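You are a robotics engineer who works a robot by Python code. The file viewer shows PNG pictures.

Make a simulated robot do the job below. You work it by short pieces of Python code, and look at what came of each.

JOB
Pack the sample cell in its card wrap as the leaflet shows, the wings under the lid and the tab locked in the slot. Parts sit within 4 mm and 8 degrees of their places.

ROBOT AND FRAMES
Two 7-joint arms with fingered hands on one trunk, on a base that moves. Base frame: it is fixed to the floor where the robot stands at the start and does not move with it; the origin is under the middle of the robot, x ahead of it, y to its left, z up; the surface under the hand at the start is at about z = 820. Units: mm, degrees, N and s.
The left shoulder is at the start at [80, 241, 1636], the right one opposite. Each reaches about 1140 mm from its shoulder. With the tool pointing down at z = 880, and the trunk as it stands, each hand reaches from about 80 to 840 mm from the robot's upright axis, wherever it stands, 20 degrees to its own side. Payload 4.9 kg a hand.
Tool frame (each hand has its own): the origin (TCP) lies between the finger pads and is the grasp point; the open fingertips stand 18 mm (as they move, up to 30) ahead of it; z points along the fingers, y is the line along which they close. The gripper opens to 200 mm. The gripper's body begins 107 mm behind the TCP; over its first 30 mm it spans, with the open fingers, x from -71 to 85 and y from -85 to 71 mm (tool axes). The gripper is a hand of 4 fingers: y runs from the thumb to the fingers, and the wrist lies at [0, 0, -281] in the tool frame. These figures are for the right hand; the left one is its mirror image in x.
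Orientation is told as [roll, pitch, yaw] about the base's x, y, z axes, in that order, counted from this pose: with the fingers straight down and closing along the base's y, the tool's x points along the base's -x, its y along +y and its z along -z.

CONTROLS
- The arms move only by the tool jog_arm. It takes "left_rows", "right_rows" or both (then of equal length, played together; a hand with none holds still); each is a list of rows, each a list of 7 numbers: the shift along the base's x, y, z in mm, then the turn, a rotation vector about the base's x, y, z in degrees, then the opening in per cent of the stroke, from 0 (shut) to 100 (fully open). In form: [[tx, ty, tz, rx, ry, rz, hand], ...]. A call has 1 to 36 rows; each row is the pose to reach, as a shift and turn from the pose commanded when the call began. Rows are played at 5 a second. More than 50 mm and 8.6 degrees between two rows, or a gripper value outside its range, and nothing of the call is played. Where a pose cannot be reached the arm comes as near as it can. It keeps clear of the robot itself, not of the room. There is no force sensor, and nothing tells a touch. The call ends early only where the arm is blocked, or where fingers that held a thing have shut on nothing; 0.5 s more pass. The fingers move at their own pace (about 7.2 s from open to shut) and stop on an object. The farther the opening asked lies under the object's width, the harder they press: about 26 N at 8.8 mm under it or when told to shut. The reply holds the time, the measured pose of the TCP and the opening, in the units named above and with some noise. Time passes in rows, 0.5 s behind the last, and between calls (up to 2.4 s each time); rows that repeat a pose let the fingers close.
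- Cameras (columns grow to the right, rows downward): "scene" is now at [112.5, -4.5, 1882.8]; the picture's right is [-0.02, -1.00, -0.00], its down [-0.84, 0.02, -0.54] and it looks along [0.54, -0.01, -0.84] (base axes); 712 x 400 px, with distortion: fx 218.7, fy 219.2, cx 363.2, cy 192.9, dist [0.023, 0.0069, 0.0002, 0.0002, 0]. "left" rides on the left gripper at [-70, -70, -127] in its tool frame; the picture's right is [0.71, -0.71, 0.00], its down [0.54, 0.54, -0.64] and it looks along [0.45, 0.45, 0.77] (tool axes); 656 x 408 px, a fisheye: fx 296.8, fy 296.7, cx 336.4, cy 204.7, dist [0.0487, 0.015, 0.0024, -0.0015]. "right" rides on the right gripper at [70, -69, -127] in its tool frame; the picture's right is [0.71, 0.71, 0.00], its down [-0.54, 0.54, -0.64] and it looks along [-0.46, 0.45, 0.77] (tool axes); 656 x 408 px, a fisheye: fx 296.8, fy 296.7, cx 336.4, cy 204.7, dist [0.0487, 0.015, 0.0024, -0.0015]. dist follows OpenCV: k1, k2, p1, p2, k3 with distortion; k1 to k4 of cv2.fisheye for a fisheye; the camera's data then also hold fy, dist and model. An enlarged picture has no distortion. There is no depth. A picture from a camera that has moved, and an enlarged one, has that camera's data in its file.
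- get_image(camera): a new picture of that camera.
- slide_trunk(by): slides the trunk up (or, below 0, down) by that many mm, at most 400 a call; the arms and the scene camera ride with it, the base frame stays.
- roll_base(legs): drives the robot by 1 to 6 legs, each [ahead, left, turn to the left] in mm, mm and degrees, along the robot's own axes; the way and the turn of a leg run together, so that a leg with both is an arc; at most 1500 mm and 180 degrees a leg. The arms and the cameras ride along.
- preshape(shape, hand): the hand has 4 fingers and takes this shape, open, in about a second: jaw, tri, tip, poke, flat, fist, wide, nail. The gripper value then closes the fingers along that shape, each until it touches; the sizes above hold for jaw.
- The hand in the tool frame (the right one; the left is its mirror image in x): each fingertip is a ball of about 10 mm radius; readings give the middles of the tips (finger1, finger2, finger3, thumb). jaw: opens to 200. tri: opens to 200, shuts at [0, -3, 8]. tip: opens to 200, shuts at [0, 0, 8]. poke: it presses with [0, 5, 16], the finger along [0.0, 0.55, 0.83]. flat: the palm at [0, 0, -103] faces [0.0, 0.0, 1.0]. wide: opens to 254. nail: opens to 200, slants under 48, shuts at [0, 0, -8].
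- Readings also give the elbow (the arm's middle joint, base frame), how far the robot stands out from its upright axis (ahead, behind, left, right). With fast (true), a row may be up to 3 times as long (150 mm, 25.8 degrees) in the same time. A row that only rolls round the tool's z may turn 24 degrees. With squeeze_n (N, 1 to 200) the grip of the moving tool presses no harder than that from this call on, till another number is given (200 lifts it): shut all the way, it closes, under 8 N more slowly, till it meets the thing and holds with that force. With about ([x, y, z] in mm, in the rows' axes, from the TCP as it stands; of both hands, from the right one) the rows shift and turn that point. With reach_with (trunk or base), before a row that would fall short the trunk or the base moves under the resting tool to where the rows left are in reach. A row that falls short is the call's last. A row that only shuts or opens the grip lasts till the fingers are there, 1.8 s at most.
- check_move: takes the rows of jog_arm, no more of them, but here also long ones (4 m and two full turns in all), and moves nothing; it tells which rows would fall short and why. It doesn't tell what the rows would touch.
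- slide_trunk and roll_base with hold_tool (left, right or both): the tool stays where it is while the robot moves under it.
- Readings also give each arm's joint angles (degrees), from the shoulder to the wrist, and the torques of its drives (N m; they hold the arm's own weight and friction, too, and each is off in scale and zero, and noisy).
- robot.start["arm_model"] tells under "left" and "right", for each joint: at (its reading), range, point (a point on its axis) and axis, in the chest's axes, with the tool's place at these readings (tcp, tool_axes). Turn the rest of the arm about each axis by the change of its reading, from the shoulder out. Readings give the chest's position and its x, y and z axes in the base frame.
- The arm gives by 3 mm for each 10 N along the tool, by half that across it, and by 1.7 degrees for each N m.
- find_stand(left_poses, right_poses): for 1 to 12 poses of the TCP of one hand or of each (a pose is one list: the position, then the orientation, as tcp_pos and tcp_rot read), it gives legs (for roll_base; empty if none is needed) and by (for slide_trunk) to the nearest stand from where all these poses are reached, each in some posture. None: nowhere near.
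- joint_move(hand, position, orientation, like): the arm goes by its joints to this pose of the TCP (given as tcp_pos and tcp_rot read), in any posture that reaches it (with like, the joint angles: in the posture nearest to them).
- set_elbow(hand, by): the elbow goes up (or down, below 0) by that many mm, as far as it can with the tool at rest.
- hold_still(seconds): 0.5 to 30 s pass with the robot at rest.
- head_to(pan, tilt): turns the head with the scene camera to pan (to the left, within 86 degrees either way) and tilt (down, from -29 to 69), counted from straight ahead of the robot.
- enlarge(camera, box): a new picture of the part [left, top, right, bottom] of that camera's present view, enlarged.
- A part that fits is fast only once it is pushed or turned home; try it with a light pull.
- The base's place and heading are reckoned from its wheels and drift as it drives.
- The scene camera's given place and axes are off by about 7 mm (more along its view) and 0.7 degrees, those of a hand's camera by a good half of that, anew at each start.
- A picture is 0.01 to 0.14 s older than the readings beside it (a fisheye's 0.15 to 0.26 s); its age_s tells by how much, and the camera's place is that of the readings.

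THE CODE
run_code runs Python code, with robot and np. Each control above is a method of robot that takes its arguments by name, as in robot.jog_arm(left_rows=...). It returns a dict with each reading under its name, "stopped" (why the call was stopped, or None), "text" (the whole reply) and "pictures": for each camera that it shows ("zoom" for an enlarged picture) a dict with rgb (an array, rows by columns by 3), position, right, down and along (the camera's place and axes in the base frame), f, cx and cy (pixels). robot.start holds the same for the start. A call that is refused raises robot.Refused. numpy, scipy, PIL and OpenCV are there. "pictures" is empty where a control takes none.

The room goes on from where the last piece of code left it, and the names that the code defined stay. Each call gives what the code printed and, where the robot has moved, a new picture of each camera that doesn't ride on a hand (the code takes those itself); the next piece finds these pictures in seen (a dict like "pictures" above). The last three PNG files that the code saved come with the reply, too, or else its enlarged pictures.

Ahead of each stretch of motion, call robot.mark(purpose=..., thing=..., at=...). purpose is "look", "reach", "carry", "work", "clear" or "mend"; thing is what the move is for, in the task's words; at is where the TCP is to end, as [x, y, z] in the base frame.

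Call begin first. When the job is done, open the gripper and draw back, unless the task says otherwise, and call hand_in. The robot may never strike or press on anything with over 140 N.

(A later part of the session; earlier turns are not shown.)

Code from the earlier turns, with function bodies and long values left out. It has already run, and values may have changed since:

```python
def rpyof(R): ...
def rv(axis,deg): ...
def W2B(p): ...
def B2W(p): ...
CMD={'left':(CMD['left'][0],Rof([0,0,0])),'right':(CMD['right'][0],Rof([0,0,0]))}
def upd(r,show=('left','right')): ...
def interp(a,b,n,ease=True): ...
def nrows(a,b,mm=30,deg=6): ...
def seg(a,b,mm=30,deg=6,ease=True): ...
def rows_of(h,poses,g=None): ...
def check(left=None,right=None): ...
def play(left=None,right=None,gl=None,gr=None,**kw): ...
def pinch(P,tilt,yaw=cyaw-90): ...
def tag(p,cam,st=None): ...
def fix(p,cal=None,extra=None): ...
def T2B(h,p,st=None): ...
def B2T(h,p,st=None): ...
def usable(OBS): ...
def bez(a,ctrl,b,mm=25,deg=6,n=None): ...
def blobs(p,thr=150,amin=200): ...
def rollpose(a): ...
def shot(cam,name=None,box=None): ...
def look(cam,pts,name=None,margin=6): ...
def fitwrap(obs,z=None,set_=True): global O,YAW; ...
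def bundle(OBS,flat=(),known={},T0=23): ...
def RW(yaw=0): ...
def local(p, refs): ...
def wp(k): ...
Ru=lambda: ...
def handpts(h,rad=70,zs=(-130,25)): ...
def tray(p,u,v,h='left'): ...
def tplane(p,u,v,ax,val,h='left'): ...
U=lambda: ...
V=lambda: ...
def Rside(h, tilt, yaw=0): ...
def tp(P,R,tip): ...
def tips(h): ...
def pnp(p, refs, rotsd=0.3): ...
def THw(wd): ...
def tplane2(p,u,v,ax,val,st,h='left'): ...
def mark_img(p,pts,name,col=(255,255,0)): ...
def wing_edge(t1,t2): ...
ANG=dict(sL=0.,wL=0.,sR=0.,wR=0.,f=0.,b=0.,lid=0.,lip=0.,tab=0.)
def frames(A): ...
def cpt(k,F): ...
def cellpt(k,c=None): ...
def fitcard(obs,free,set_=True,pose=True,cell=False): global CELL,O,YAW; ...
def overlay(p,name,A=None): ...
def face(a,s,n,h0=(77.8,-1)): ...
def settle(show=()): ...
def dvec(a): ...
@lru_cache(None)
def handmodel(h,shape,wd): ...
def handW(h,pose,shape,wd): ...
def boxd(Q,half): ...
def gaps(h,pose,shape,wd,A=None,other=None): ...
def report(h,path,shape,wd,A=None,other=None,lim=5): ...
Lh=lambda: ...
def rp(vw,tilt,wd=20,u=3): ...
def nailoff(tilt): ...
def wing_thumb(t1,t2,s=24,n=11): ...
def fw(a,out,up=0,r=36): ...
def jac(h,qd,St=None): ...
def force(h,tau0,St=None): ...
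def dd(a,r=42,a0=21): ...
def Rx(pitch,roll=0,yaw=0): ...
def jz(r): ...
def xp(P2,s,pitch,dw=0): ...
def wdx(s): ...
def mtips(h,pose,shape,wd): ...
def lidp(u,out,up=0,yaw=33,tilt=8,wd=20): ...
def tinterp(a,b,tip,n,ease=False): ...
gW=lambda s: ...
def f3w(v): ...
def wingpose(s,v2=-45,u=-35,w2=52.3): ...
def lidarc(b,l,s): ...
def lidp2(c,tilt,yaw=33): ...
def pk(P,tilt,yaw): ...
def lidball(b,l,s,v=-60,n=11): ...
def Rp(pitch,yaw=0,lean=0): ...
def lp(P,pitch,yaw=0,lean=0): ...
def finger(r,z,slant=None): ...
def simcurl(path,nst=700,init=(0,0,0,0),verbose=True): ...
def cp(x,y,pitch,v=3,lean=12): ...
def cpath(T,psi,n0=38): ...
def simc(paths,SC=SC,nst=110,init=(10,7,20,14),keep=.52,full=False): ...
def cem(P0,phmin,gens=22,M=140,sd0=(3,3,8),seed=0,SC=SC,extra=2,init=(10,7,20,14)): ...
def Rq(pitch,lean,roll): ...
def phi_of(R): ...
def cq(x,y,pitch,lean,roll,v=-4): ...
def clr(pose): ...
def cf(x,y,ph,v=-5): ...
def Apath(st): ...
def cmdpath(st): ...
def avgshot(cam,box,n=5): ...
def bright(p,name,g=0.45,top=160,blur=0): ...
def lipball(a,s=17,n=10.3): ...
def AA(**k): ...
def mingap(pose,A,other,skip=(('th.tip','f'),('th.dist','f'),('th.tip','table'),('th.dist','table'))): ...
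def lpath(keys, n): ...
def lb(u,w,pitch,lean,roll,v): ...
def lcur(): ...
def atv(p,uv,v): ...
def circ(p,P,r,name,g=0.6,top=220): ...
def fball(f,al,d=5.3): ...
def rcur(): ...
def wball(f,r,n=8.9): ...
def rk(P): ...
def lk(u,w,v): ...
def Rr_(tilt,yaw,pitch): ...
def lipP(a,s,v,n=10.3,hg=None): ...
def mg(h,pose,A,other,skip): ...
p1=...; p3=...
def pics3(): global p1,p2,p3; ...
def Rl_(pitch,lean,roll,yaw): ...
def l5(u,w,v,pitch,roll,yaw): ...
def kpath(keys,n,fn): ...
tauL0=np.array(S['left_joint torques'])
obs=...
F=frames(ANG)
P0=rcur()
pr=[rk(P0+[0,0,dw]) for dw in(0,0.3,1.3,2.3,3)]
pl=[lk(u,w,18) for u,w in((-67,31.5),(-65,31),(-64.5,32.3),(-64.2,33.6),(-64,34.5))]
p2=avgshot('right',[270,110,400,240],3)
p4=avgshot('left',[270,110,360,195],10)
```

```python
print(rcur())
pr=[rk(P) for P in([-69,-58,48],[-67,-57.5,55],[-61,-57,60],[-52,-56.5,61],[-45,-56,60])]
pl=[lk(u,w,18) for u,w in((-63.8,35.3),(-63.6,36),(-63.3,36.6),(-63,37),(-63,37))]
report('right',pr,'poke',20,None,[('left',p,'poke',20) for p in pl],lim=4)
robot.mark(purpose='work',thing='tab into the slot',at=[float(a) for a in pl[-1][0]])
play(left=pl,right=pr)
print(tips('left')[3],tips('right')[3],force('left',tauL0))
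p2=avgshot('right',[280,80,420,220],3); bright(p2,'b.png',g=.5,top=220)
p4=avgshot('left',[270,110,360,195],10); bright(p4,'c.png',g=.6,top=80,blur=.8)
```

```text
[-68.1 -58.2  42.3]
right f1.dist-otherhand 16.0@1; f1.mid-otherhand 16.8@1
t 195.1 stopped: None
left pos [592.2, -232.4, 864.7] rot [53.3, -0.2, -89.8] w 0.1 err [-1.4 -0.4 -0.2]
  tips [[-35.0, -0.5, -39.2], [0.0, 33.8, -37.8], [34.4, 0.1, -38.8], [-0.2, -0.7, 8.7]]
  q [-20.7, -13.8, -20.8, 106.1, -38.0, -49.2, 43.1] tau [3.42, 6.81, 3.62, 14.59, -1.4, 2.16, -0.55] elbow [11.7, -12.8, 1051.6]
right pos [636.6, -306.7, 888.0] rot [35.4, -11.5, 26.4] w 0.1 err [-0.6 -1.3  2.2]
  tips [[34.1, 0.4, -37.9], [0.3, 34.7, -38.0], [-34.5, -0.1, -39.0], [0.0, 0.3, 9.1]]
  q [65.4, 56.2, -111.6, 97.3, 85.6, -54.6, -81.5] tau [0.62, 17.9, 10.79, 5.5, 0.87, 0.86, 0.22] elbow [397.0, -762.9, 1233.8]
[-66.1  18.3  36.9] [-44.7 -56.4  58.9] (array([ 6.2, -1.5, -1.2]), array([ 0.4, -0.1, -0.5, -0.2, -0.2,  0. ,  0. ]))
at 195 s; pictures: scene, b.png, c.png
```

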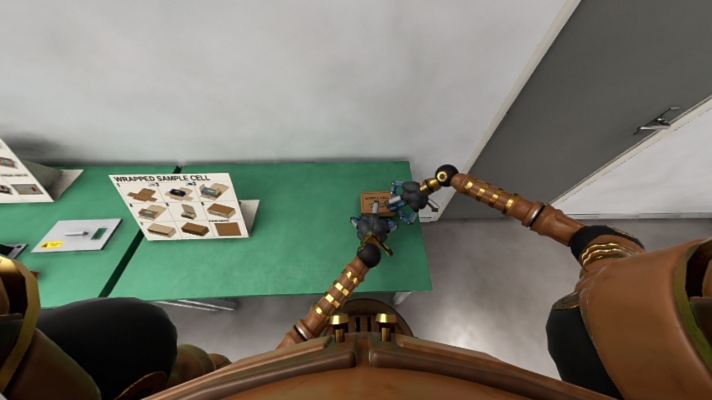

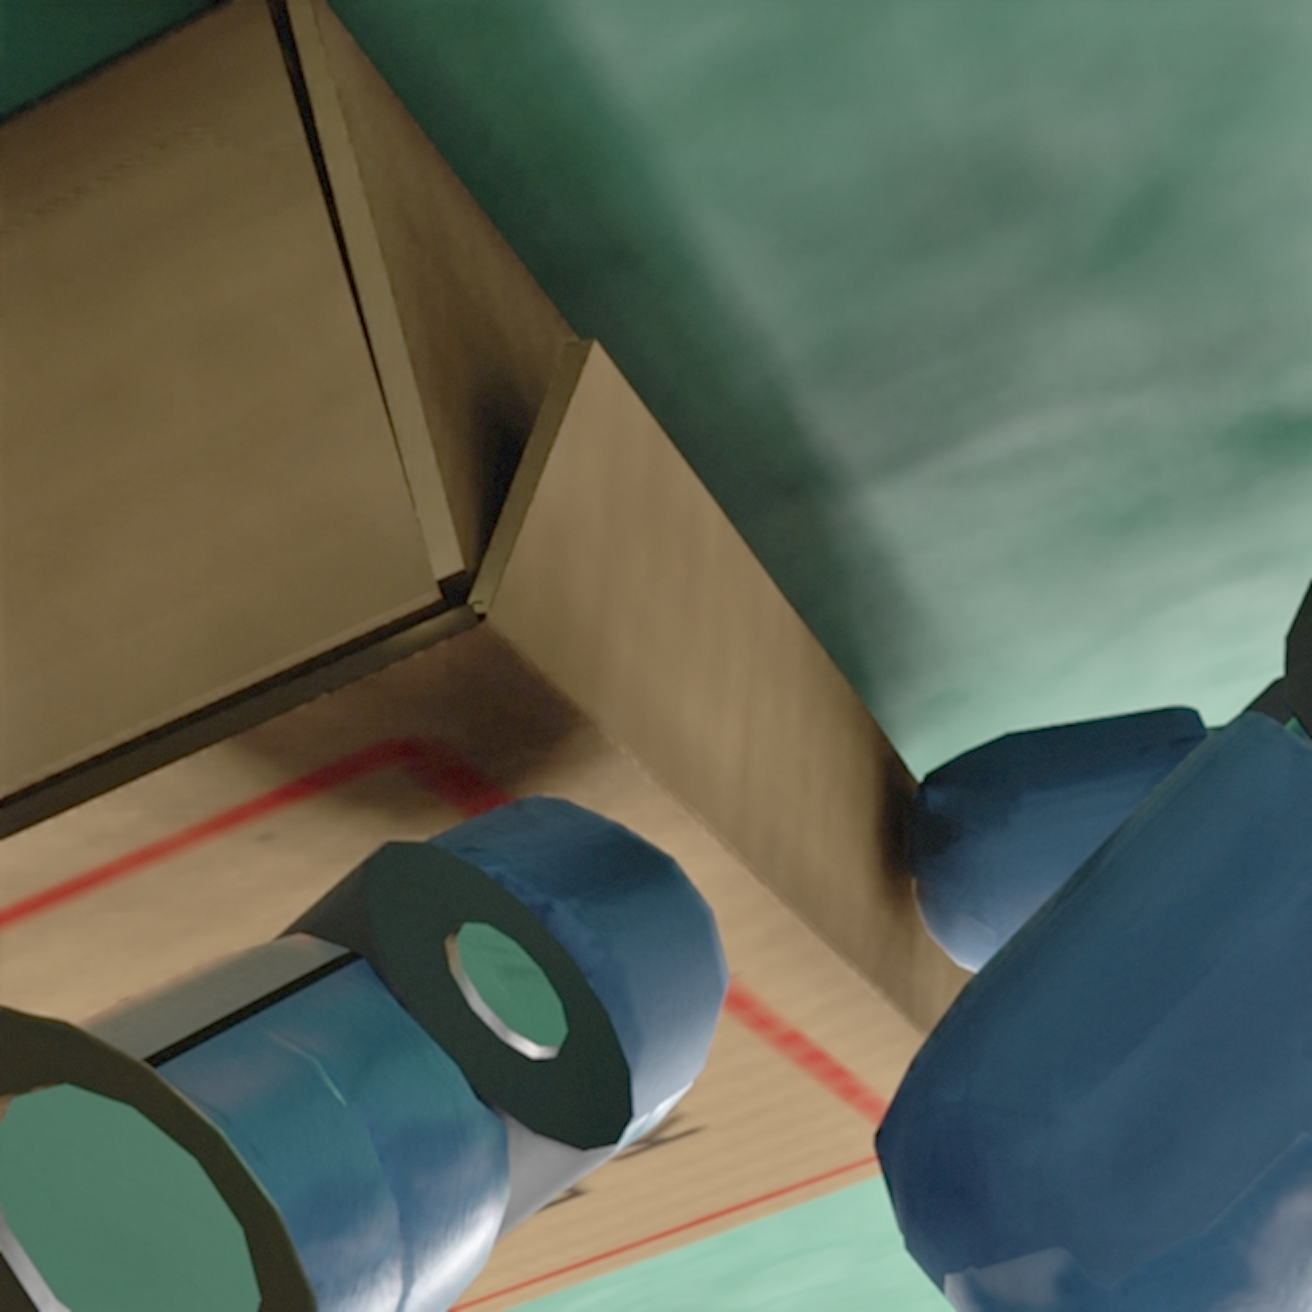

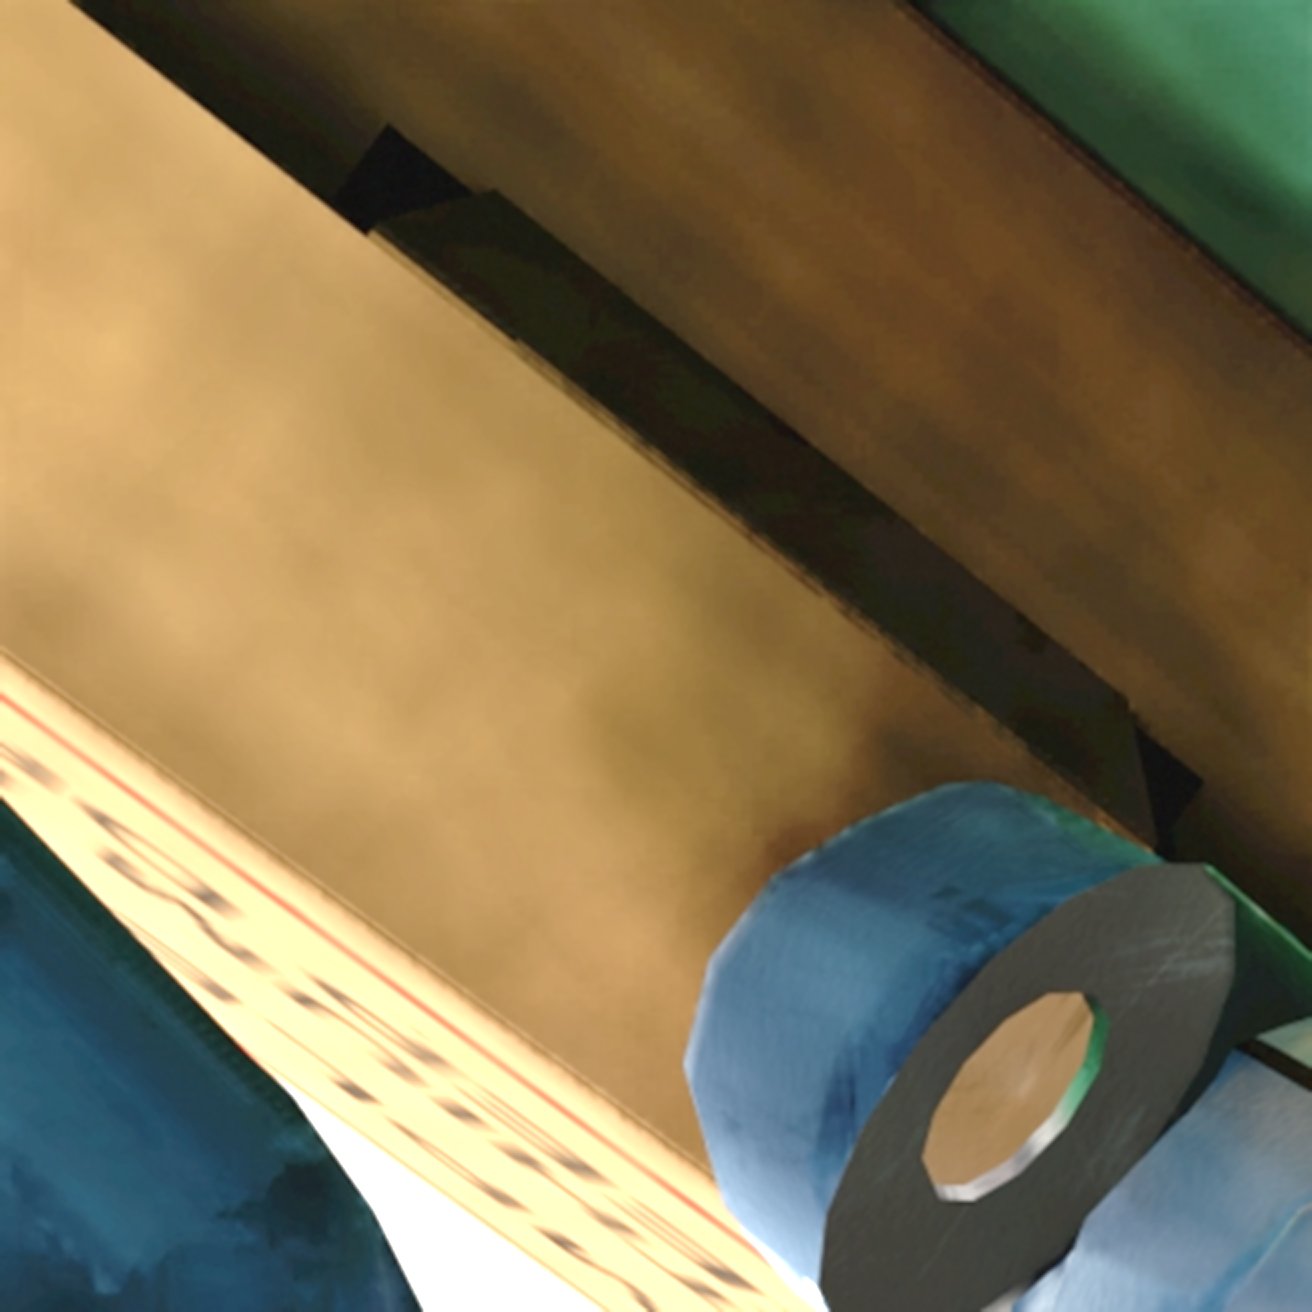

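```python
pl=[lk(u,w,18) for u,w in((-63.4,38),(-63.7,39),(-63.7,40))]
robot.mark(purpose='work',thing='tab into the slot',at=[float(a) for a in pl[-1][0]])
play(left=pl)
print(tips('left')[3],tips('right')[3],force('left',tauL0))
p2=avgshot('right',[280,80,420,220],3); bright(p2,'b.png',g=.5,top=220)
p4=avgshot('left',[270,100,365,195],10); bright(p4,'c.png',g=.6,top=80,blur=.8)
```

```text
t 196.2 stopped: None
left pos [591.3, -230.7, 866.4] rot [53.3, -0.2, -89.8] w 0.1 err [-1.7  1.5 -1.5]
  tips [[-35.0, -0.5, -39.2], [0.0, 33.8, -37.8], [34.4, 0.1, -38.8], [-0.2, -0.2, 8.0]]
  q [-20.7, -13.8, -20.8, 106.4, -37.8, -49.4, 42.9] tau [3.66, 6.3, 3.76, 14.64, -1.5, 2.21, -0.47] elbow [11.7, -12.8, 1051.6]
[-66.9  20.2  39.5] [-44.2 -56.2  59.1] (array([ 5.8, -1. , -0.9]), array([ 0.5, -0.4, -0.5, -0.2, -0.2,  0.2,  0.1]))
at 196 s; pictures: scene, b.png, c.png
```

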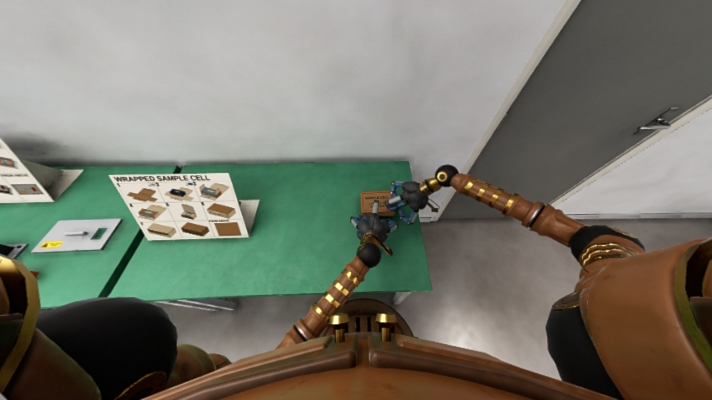

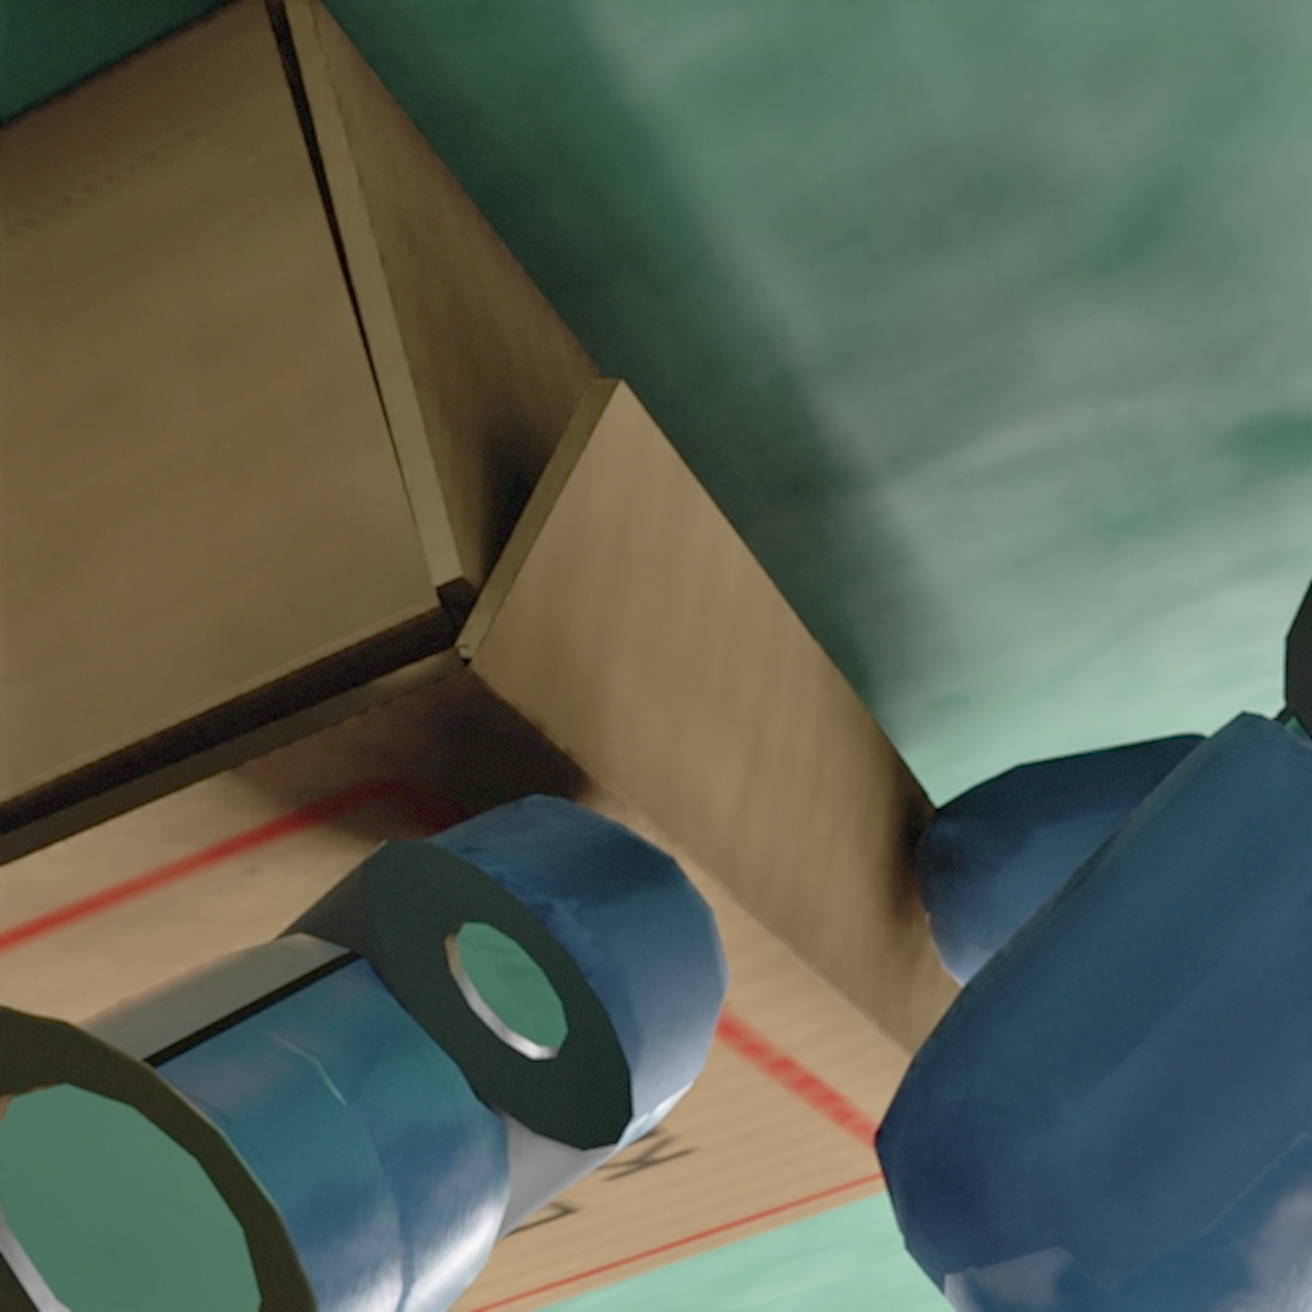

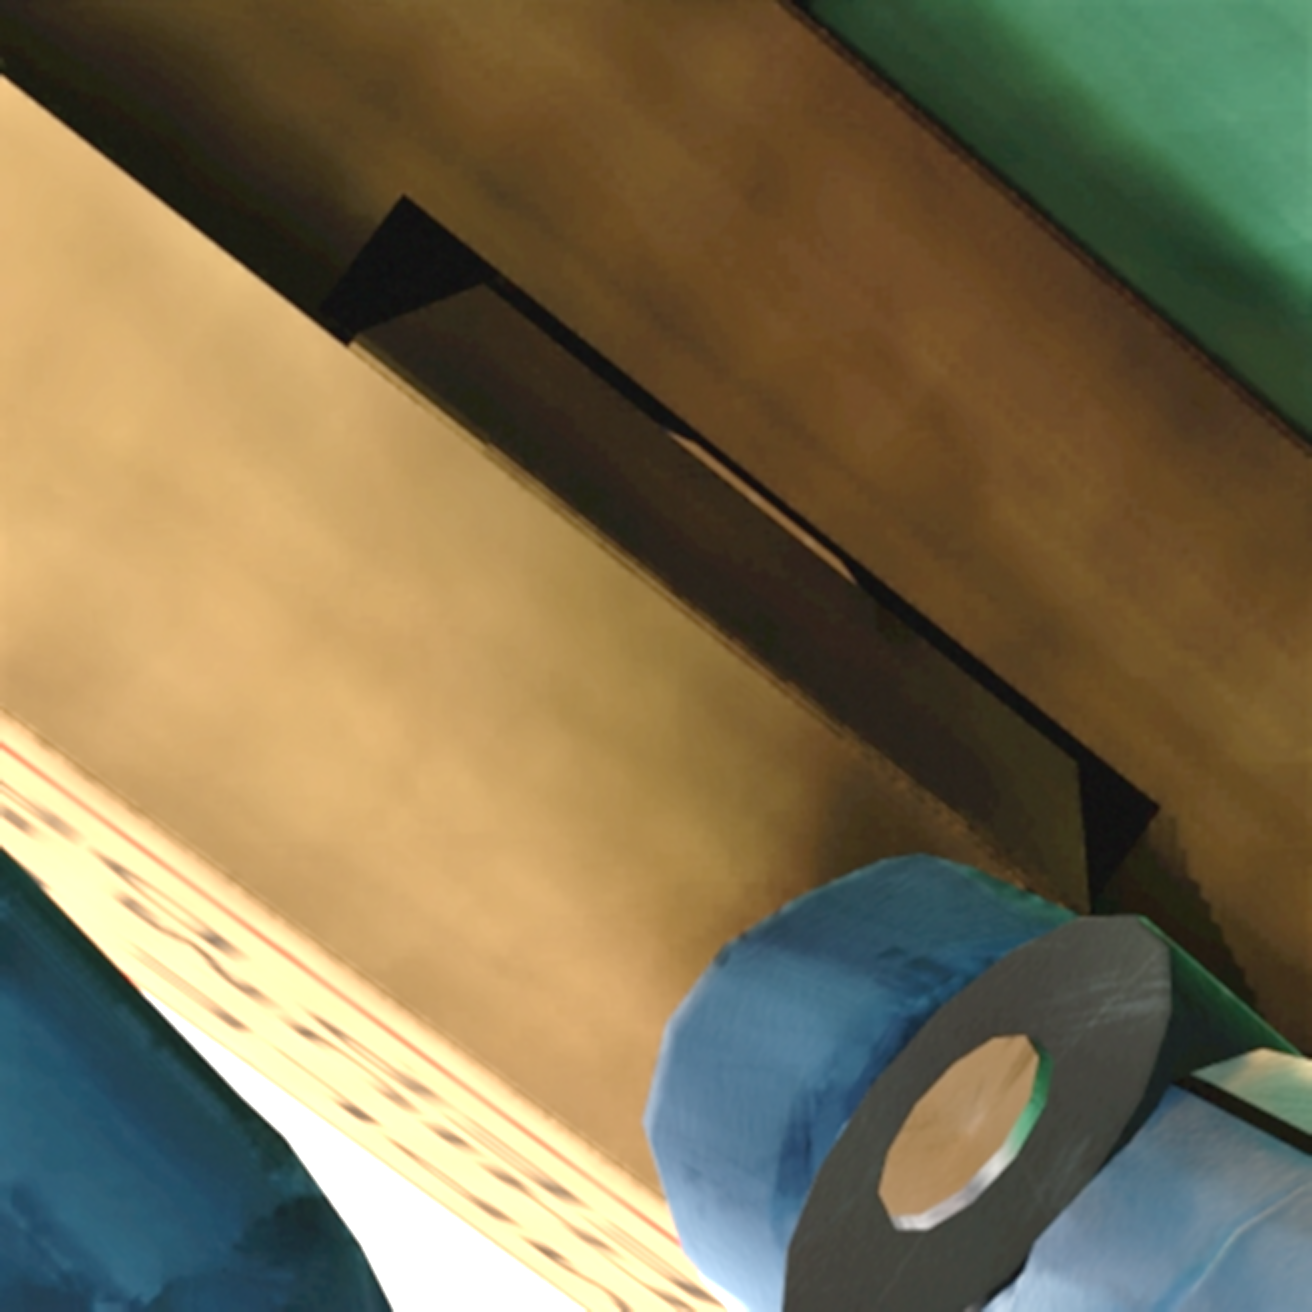

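```python
pl=[lk(u,w,18) for u,w in((-64.2,36.5),(-65.2,33.5),(-66.6,30.5),(-67.8,28.3),(-67.8,30.5),(-67.5,33))]
robot.mark(purpose='work',thing='tab into the slot',at=[float(a) for a in pl[-1][0]])
play(left=pl)
print(tips('left')[3],tips('right')[3],force('left',tauL0))
p2=avgshot('right',[280,80,420,220],3); bright(p2,'b.png',g=.5,top=220)
p4=avgshot('left',[260,110,355,205],10); bright(p4,'c.png',g=.6,top=80,blur=.8)
```

```text
t 197.9 stopped: None
left pos [589.0, -231.3, 860.4] rot [53.4, -0.3, -89.8] w 0.1 err [-0.2  1.7 -0.5]
  tips [[-35.0, -0.5, -39.2], [0.0, 33.8, -37.8], [34.4, 0.1, -38.8], [0.4, 2.2, 7.2]]
  q [-20.6, -14.2, -21.0, 105.8, -38.7, -48.6, 43.9] tau [2.77, 3.81, 2.94, 12.79, -0.75, 1.18, -0.42] elbow [6.4, -10.9, 1051.9]
[-68.3  20.5  35.9] [-43.8 -55.9  59.3] (array([ 2.8, -0.5, -3.3]), array([ 0.4,  0.2, -0.5, -0.1, -0.1, -0.1,  0.1]))
at 198 s; pictures: scene, b.png, c.png
```

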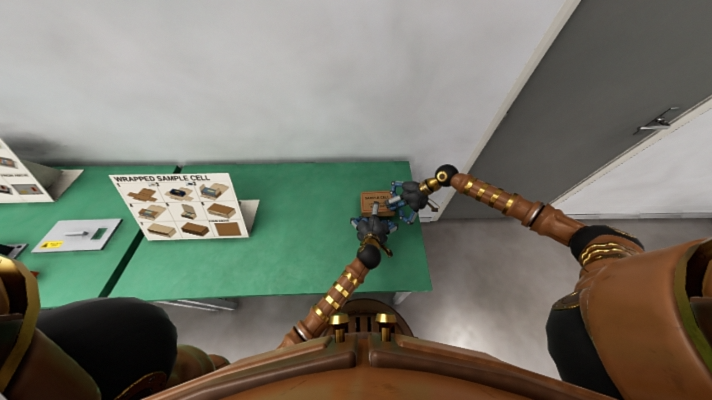

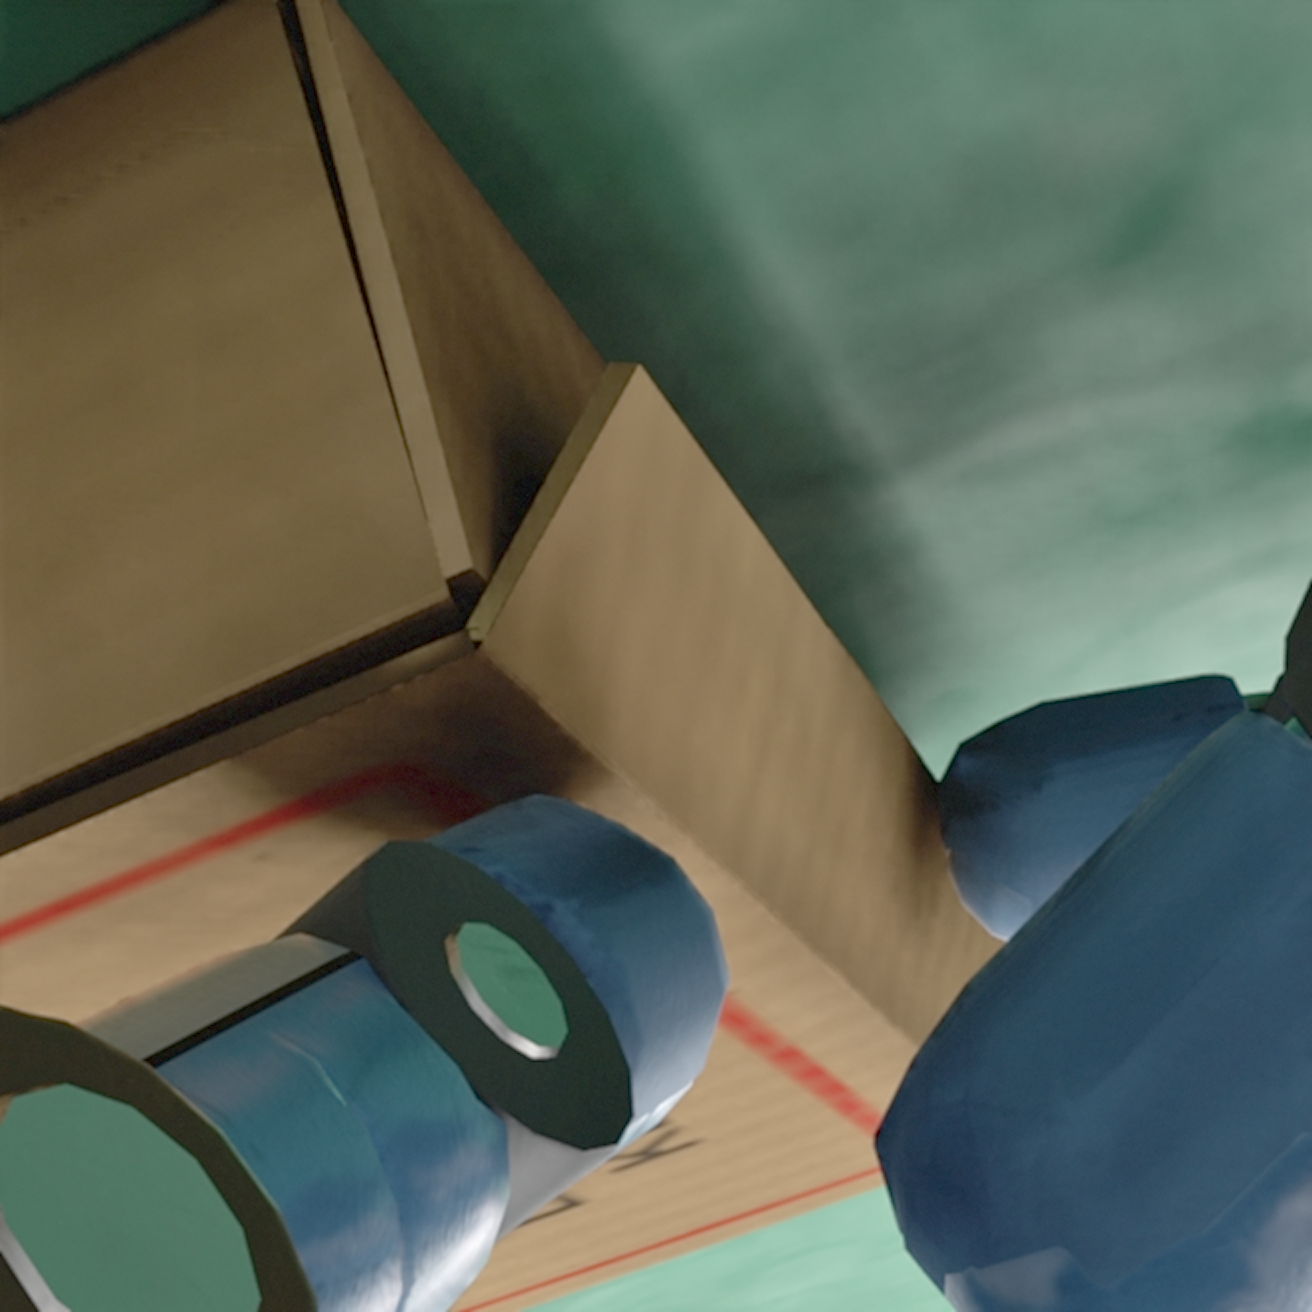

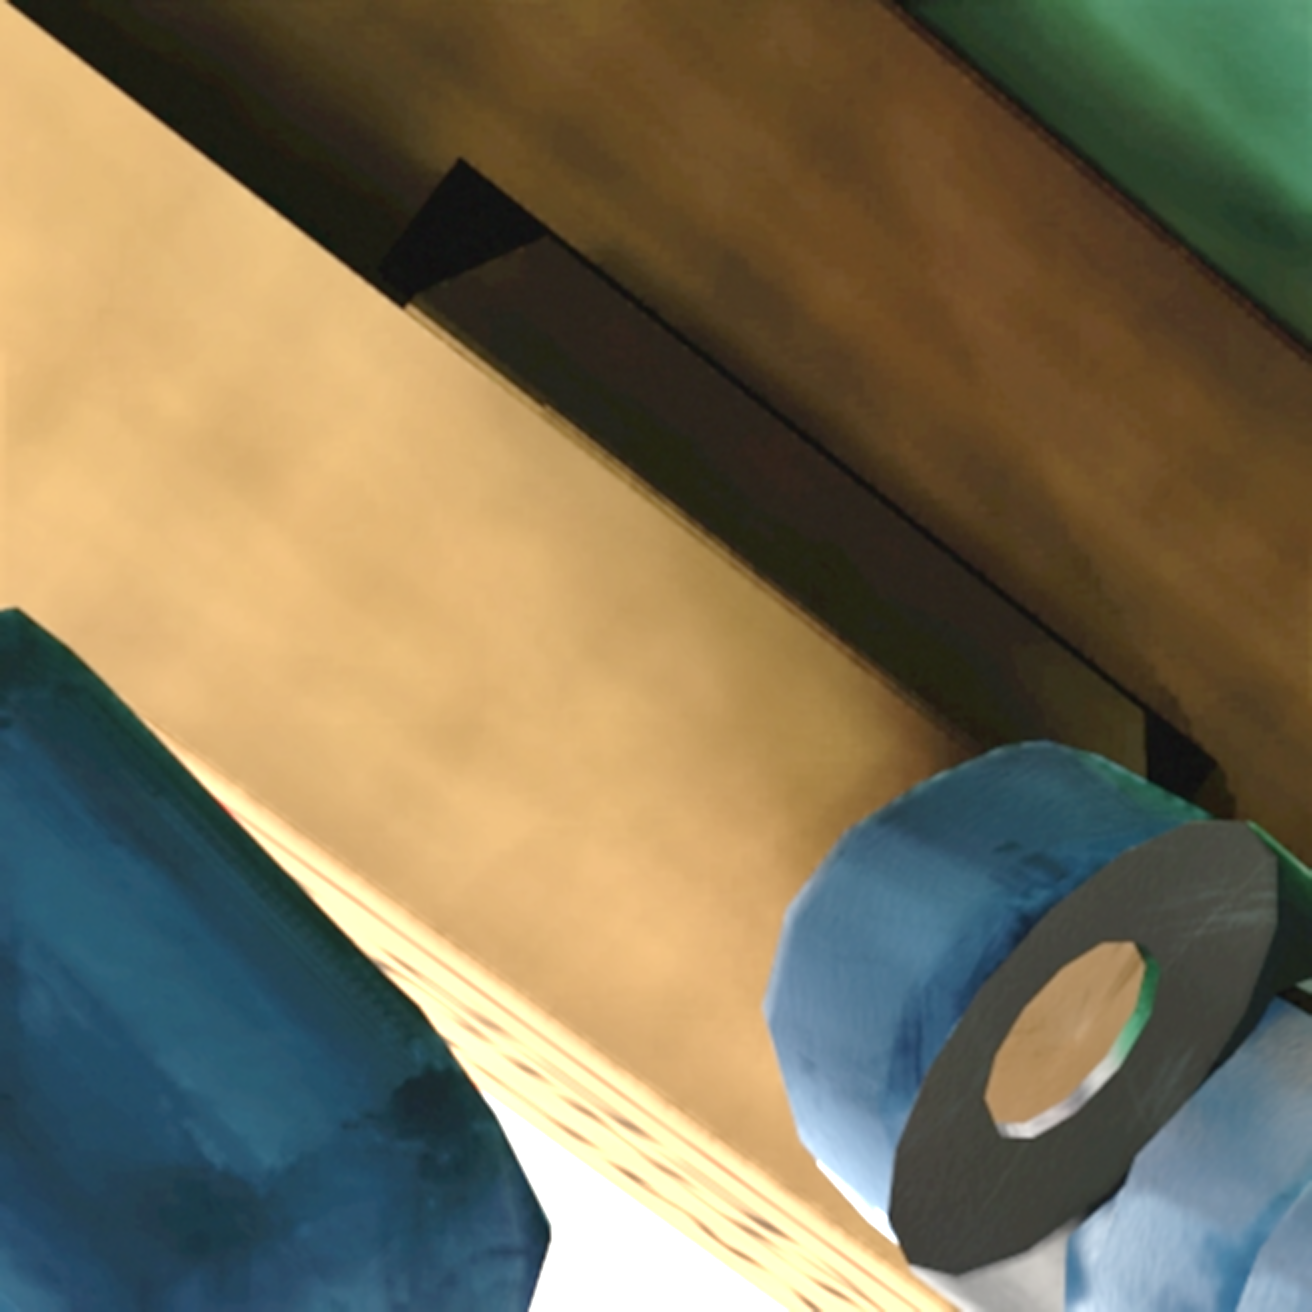

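```python
pl=[lk(u,w,18) for u,w in((-66,33.8),(-64.5,34.2),(-63,34.2))]
robot.mark(purpose='work',thing='tab into the slot',at=[float(a) for a in pl[-1][0]])
play(left=pl)
print(tips('left')[3],tips('right')[3],force('left',tauL0))
p2=avgshot('right',[280,80,420,220],3); bright(p2,'b.png',g=.5,top=220)
p4=avgshot('left',[260,110,355,205],10); bright(p4,'c.png',g=.6,top=80,blur=.8)
```

```text
t 199.2 stopped: None
left pos [592.7, -232.6, 862.3] rot [53.3, -0.2, -89.8] w 0.1 err [-0.9 -0.6  0.2]
  tips [[-35.0, -0.5, -39.2], [0.0, 33.8, -37.8], [34.4, 0.1, -38.8], [0.0, -2.6, 9.3]]
  q [-20.6, -13.8, -20.9, 105.7, -38.1, -48.8, 43.4] tau [2.32, 4.61, 4.02, 13.4, -1.05, 1.6, -0.44] elbow [10.9, -15.2, 1052.7]
[-66.2  18.3  32.7] [-43.8 -55.9  59.3] (array([ 3.9, -0.6, -2.5]), array([-0.4, -0.1,  0.2, -0.1, -0.2,  0.1,  0.1]))
at 199 s; pictures: scene, b.png, c.png
```

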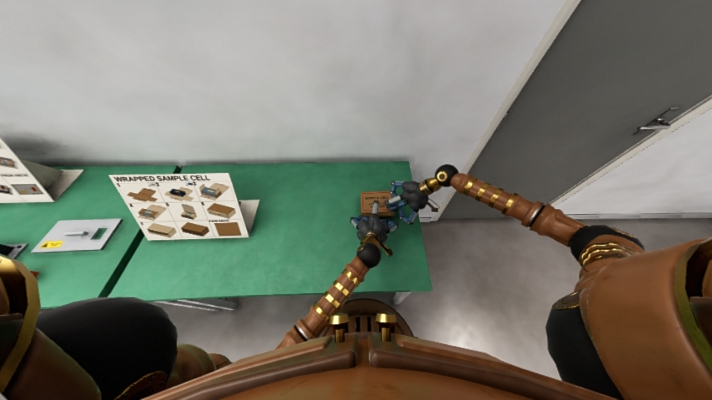

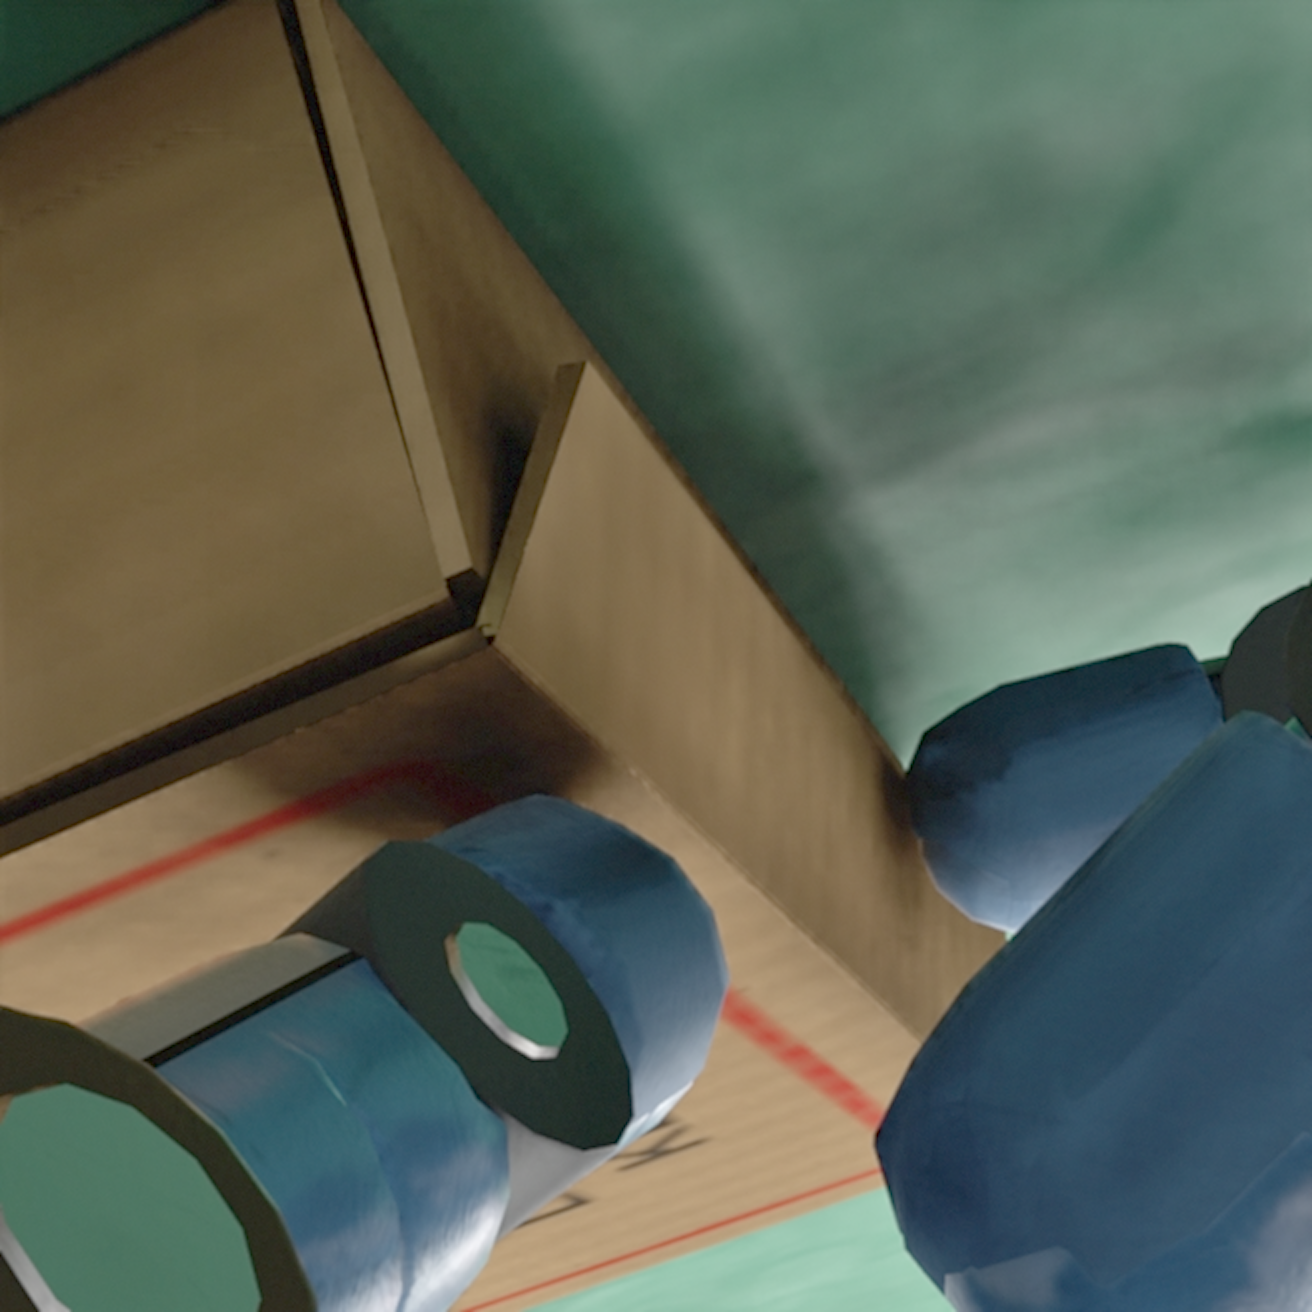

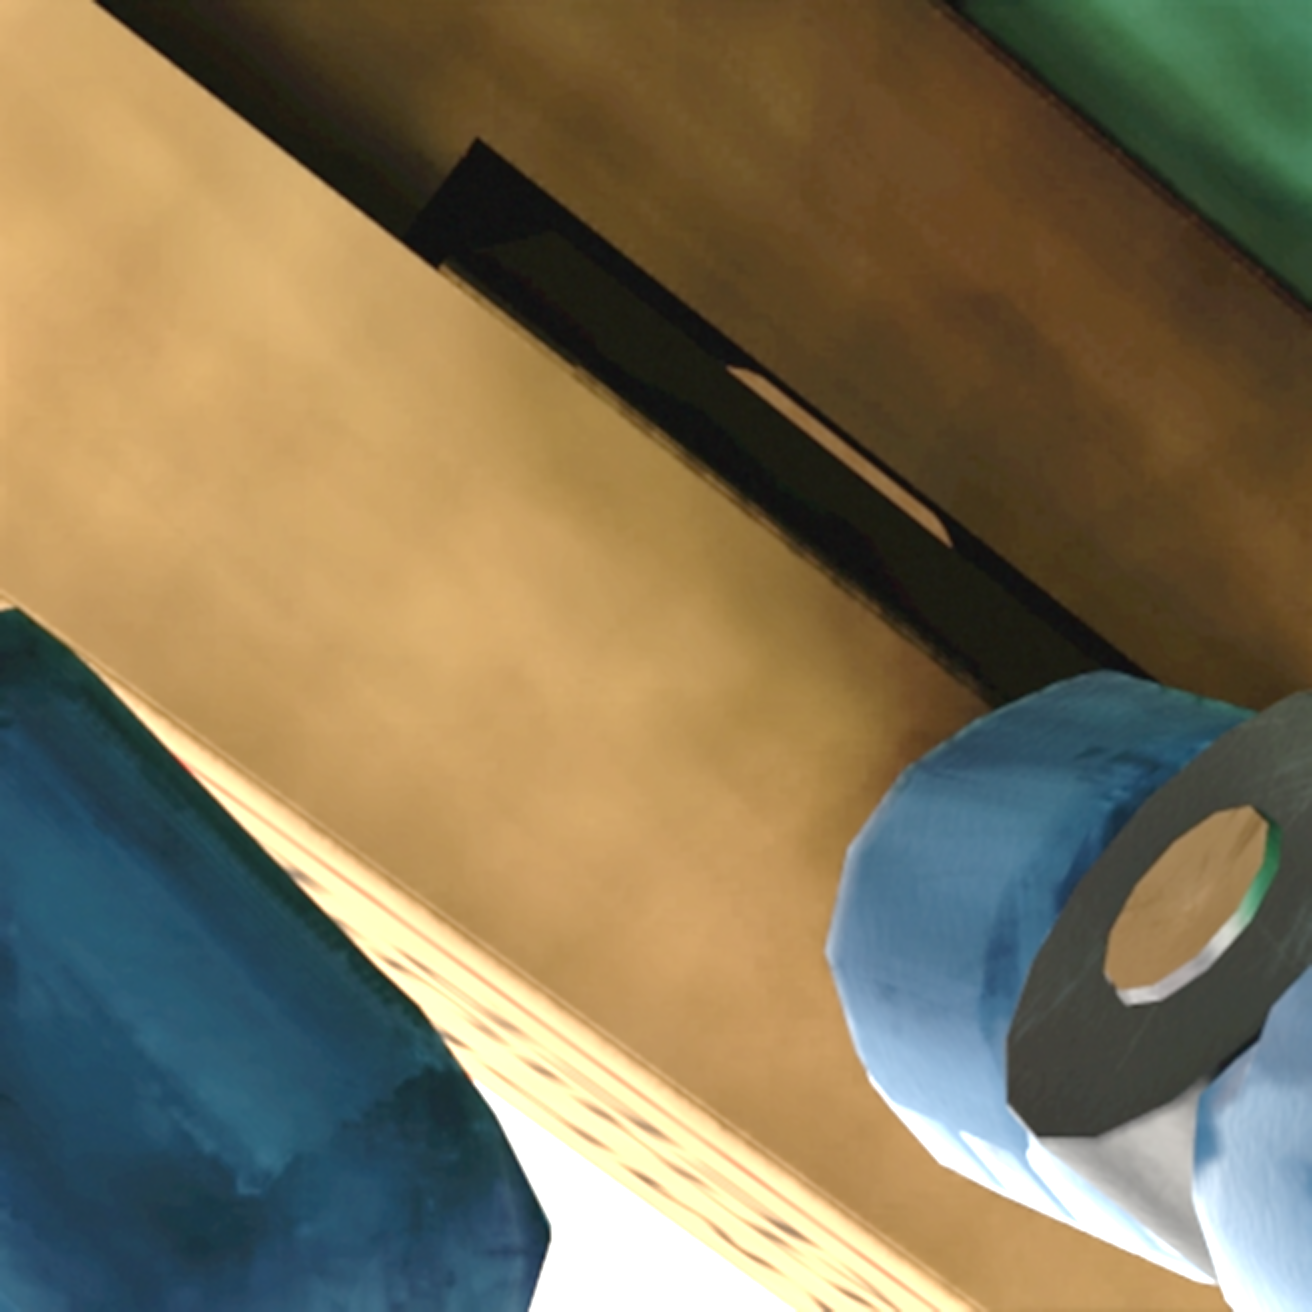

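```python
pl=[lk(u,w,18) for u,w in((-62,34),(-61,33.6),(-60.3,33),(-59.6,32),(-59,31),(-58,30.5),(-57.5,30.3))]
pr=[rk(P) for P in([-45,-56,59.5],[-45,-56,58.5],[-45.5,-56,56.5],[-46,-56,53.5],[-46.5,-56,50],[-47,-56,46.5],[-47,-56,44])]
report('right',pr,'poke',20,None,[('left',p,'poke',20) for p in pl],lim=1)
robot.mark(purpose='work',thing='tab into the slot',at=[float(a) for a in pl[-1][0]])
play(left=pl,right=pr)
print(tips('left')[3],tips('right')[3],force('left',tauL0))
p1=avgshot('scene',[330,175,430,235],3); bright(p1,'a.png',g=0.7,top=230)
p2=avgshot('right',[280,90,420,230],3); bright(p2,'b.png',g=.5,top=220)
p4=avgshot('left',[260,110,355,205],10); bright(p4,'c.png',g=.6,top=100,blur=.8)
```

```text
right th.tip-lid -10.5@6; th.dist-lid -8.6@6; th.tip-cell -5.9@6; th.tip-wR -4.8@6; th.tip-lip -4.3@6; th.dist-cell -4.1@6; th.tip-f -3.7@6; th.dist-wR -3.7@6; th.dist-lip -3.1@6; th.dist-f -2.2@6; th.dist-sR -0.7@6
t 201.2 stopped: None
left pos [596.5, -230.6, 856.4] rot [53.1, -0.2, -89.9] w 0.1 err [-2.5  0.3 -1.8]
  tips [[-35.0, -0.5, -39.2], [0.0, 33.8, -37.8], [34.4, 0.1, -38.8], [-0.4, -0.7, 7.9]]
  q [-20.4, -13.2, -20.7, 104.6, -37.8, -48.3, 43.4] tau [3.58, 7.4, 4.86, 15.44, -1.68, 2.39, -0.66] elbow [12.7, -15.6, 1051.3]
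right pos [634.6, -306.6, 875.0] rot [35.5, -11.7, 26.2] w 0.1 err [-0.6 -0.8  5.2]
  tips [[34.1, 0.4, -37.9], [0.3, 34.7, -38.0], [-34.5, -0.1, -39.0], [-0.7, 5.6, 1.9]]
  q [65.5, 55.1, -112.0, 95.8, 85.5, -54.2, -82.9] tau [-0.44, 16.83, 7.97, 2.65, 0.24, 0.02, 0.15] elbow [395.8, -761.0, 1227.0]
[-62.2  19.1  29.1] [-47.7 -56.   54.8] (array([ 6.9, -0.7,  0. ]), array([-0. , -0.4,  0. , -0.1, -0.2,  0.2, -0.1]))
at 201 s; pictures: scene, a.png, b.png, c.png
```

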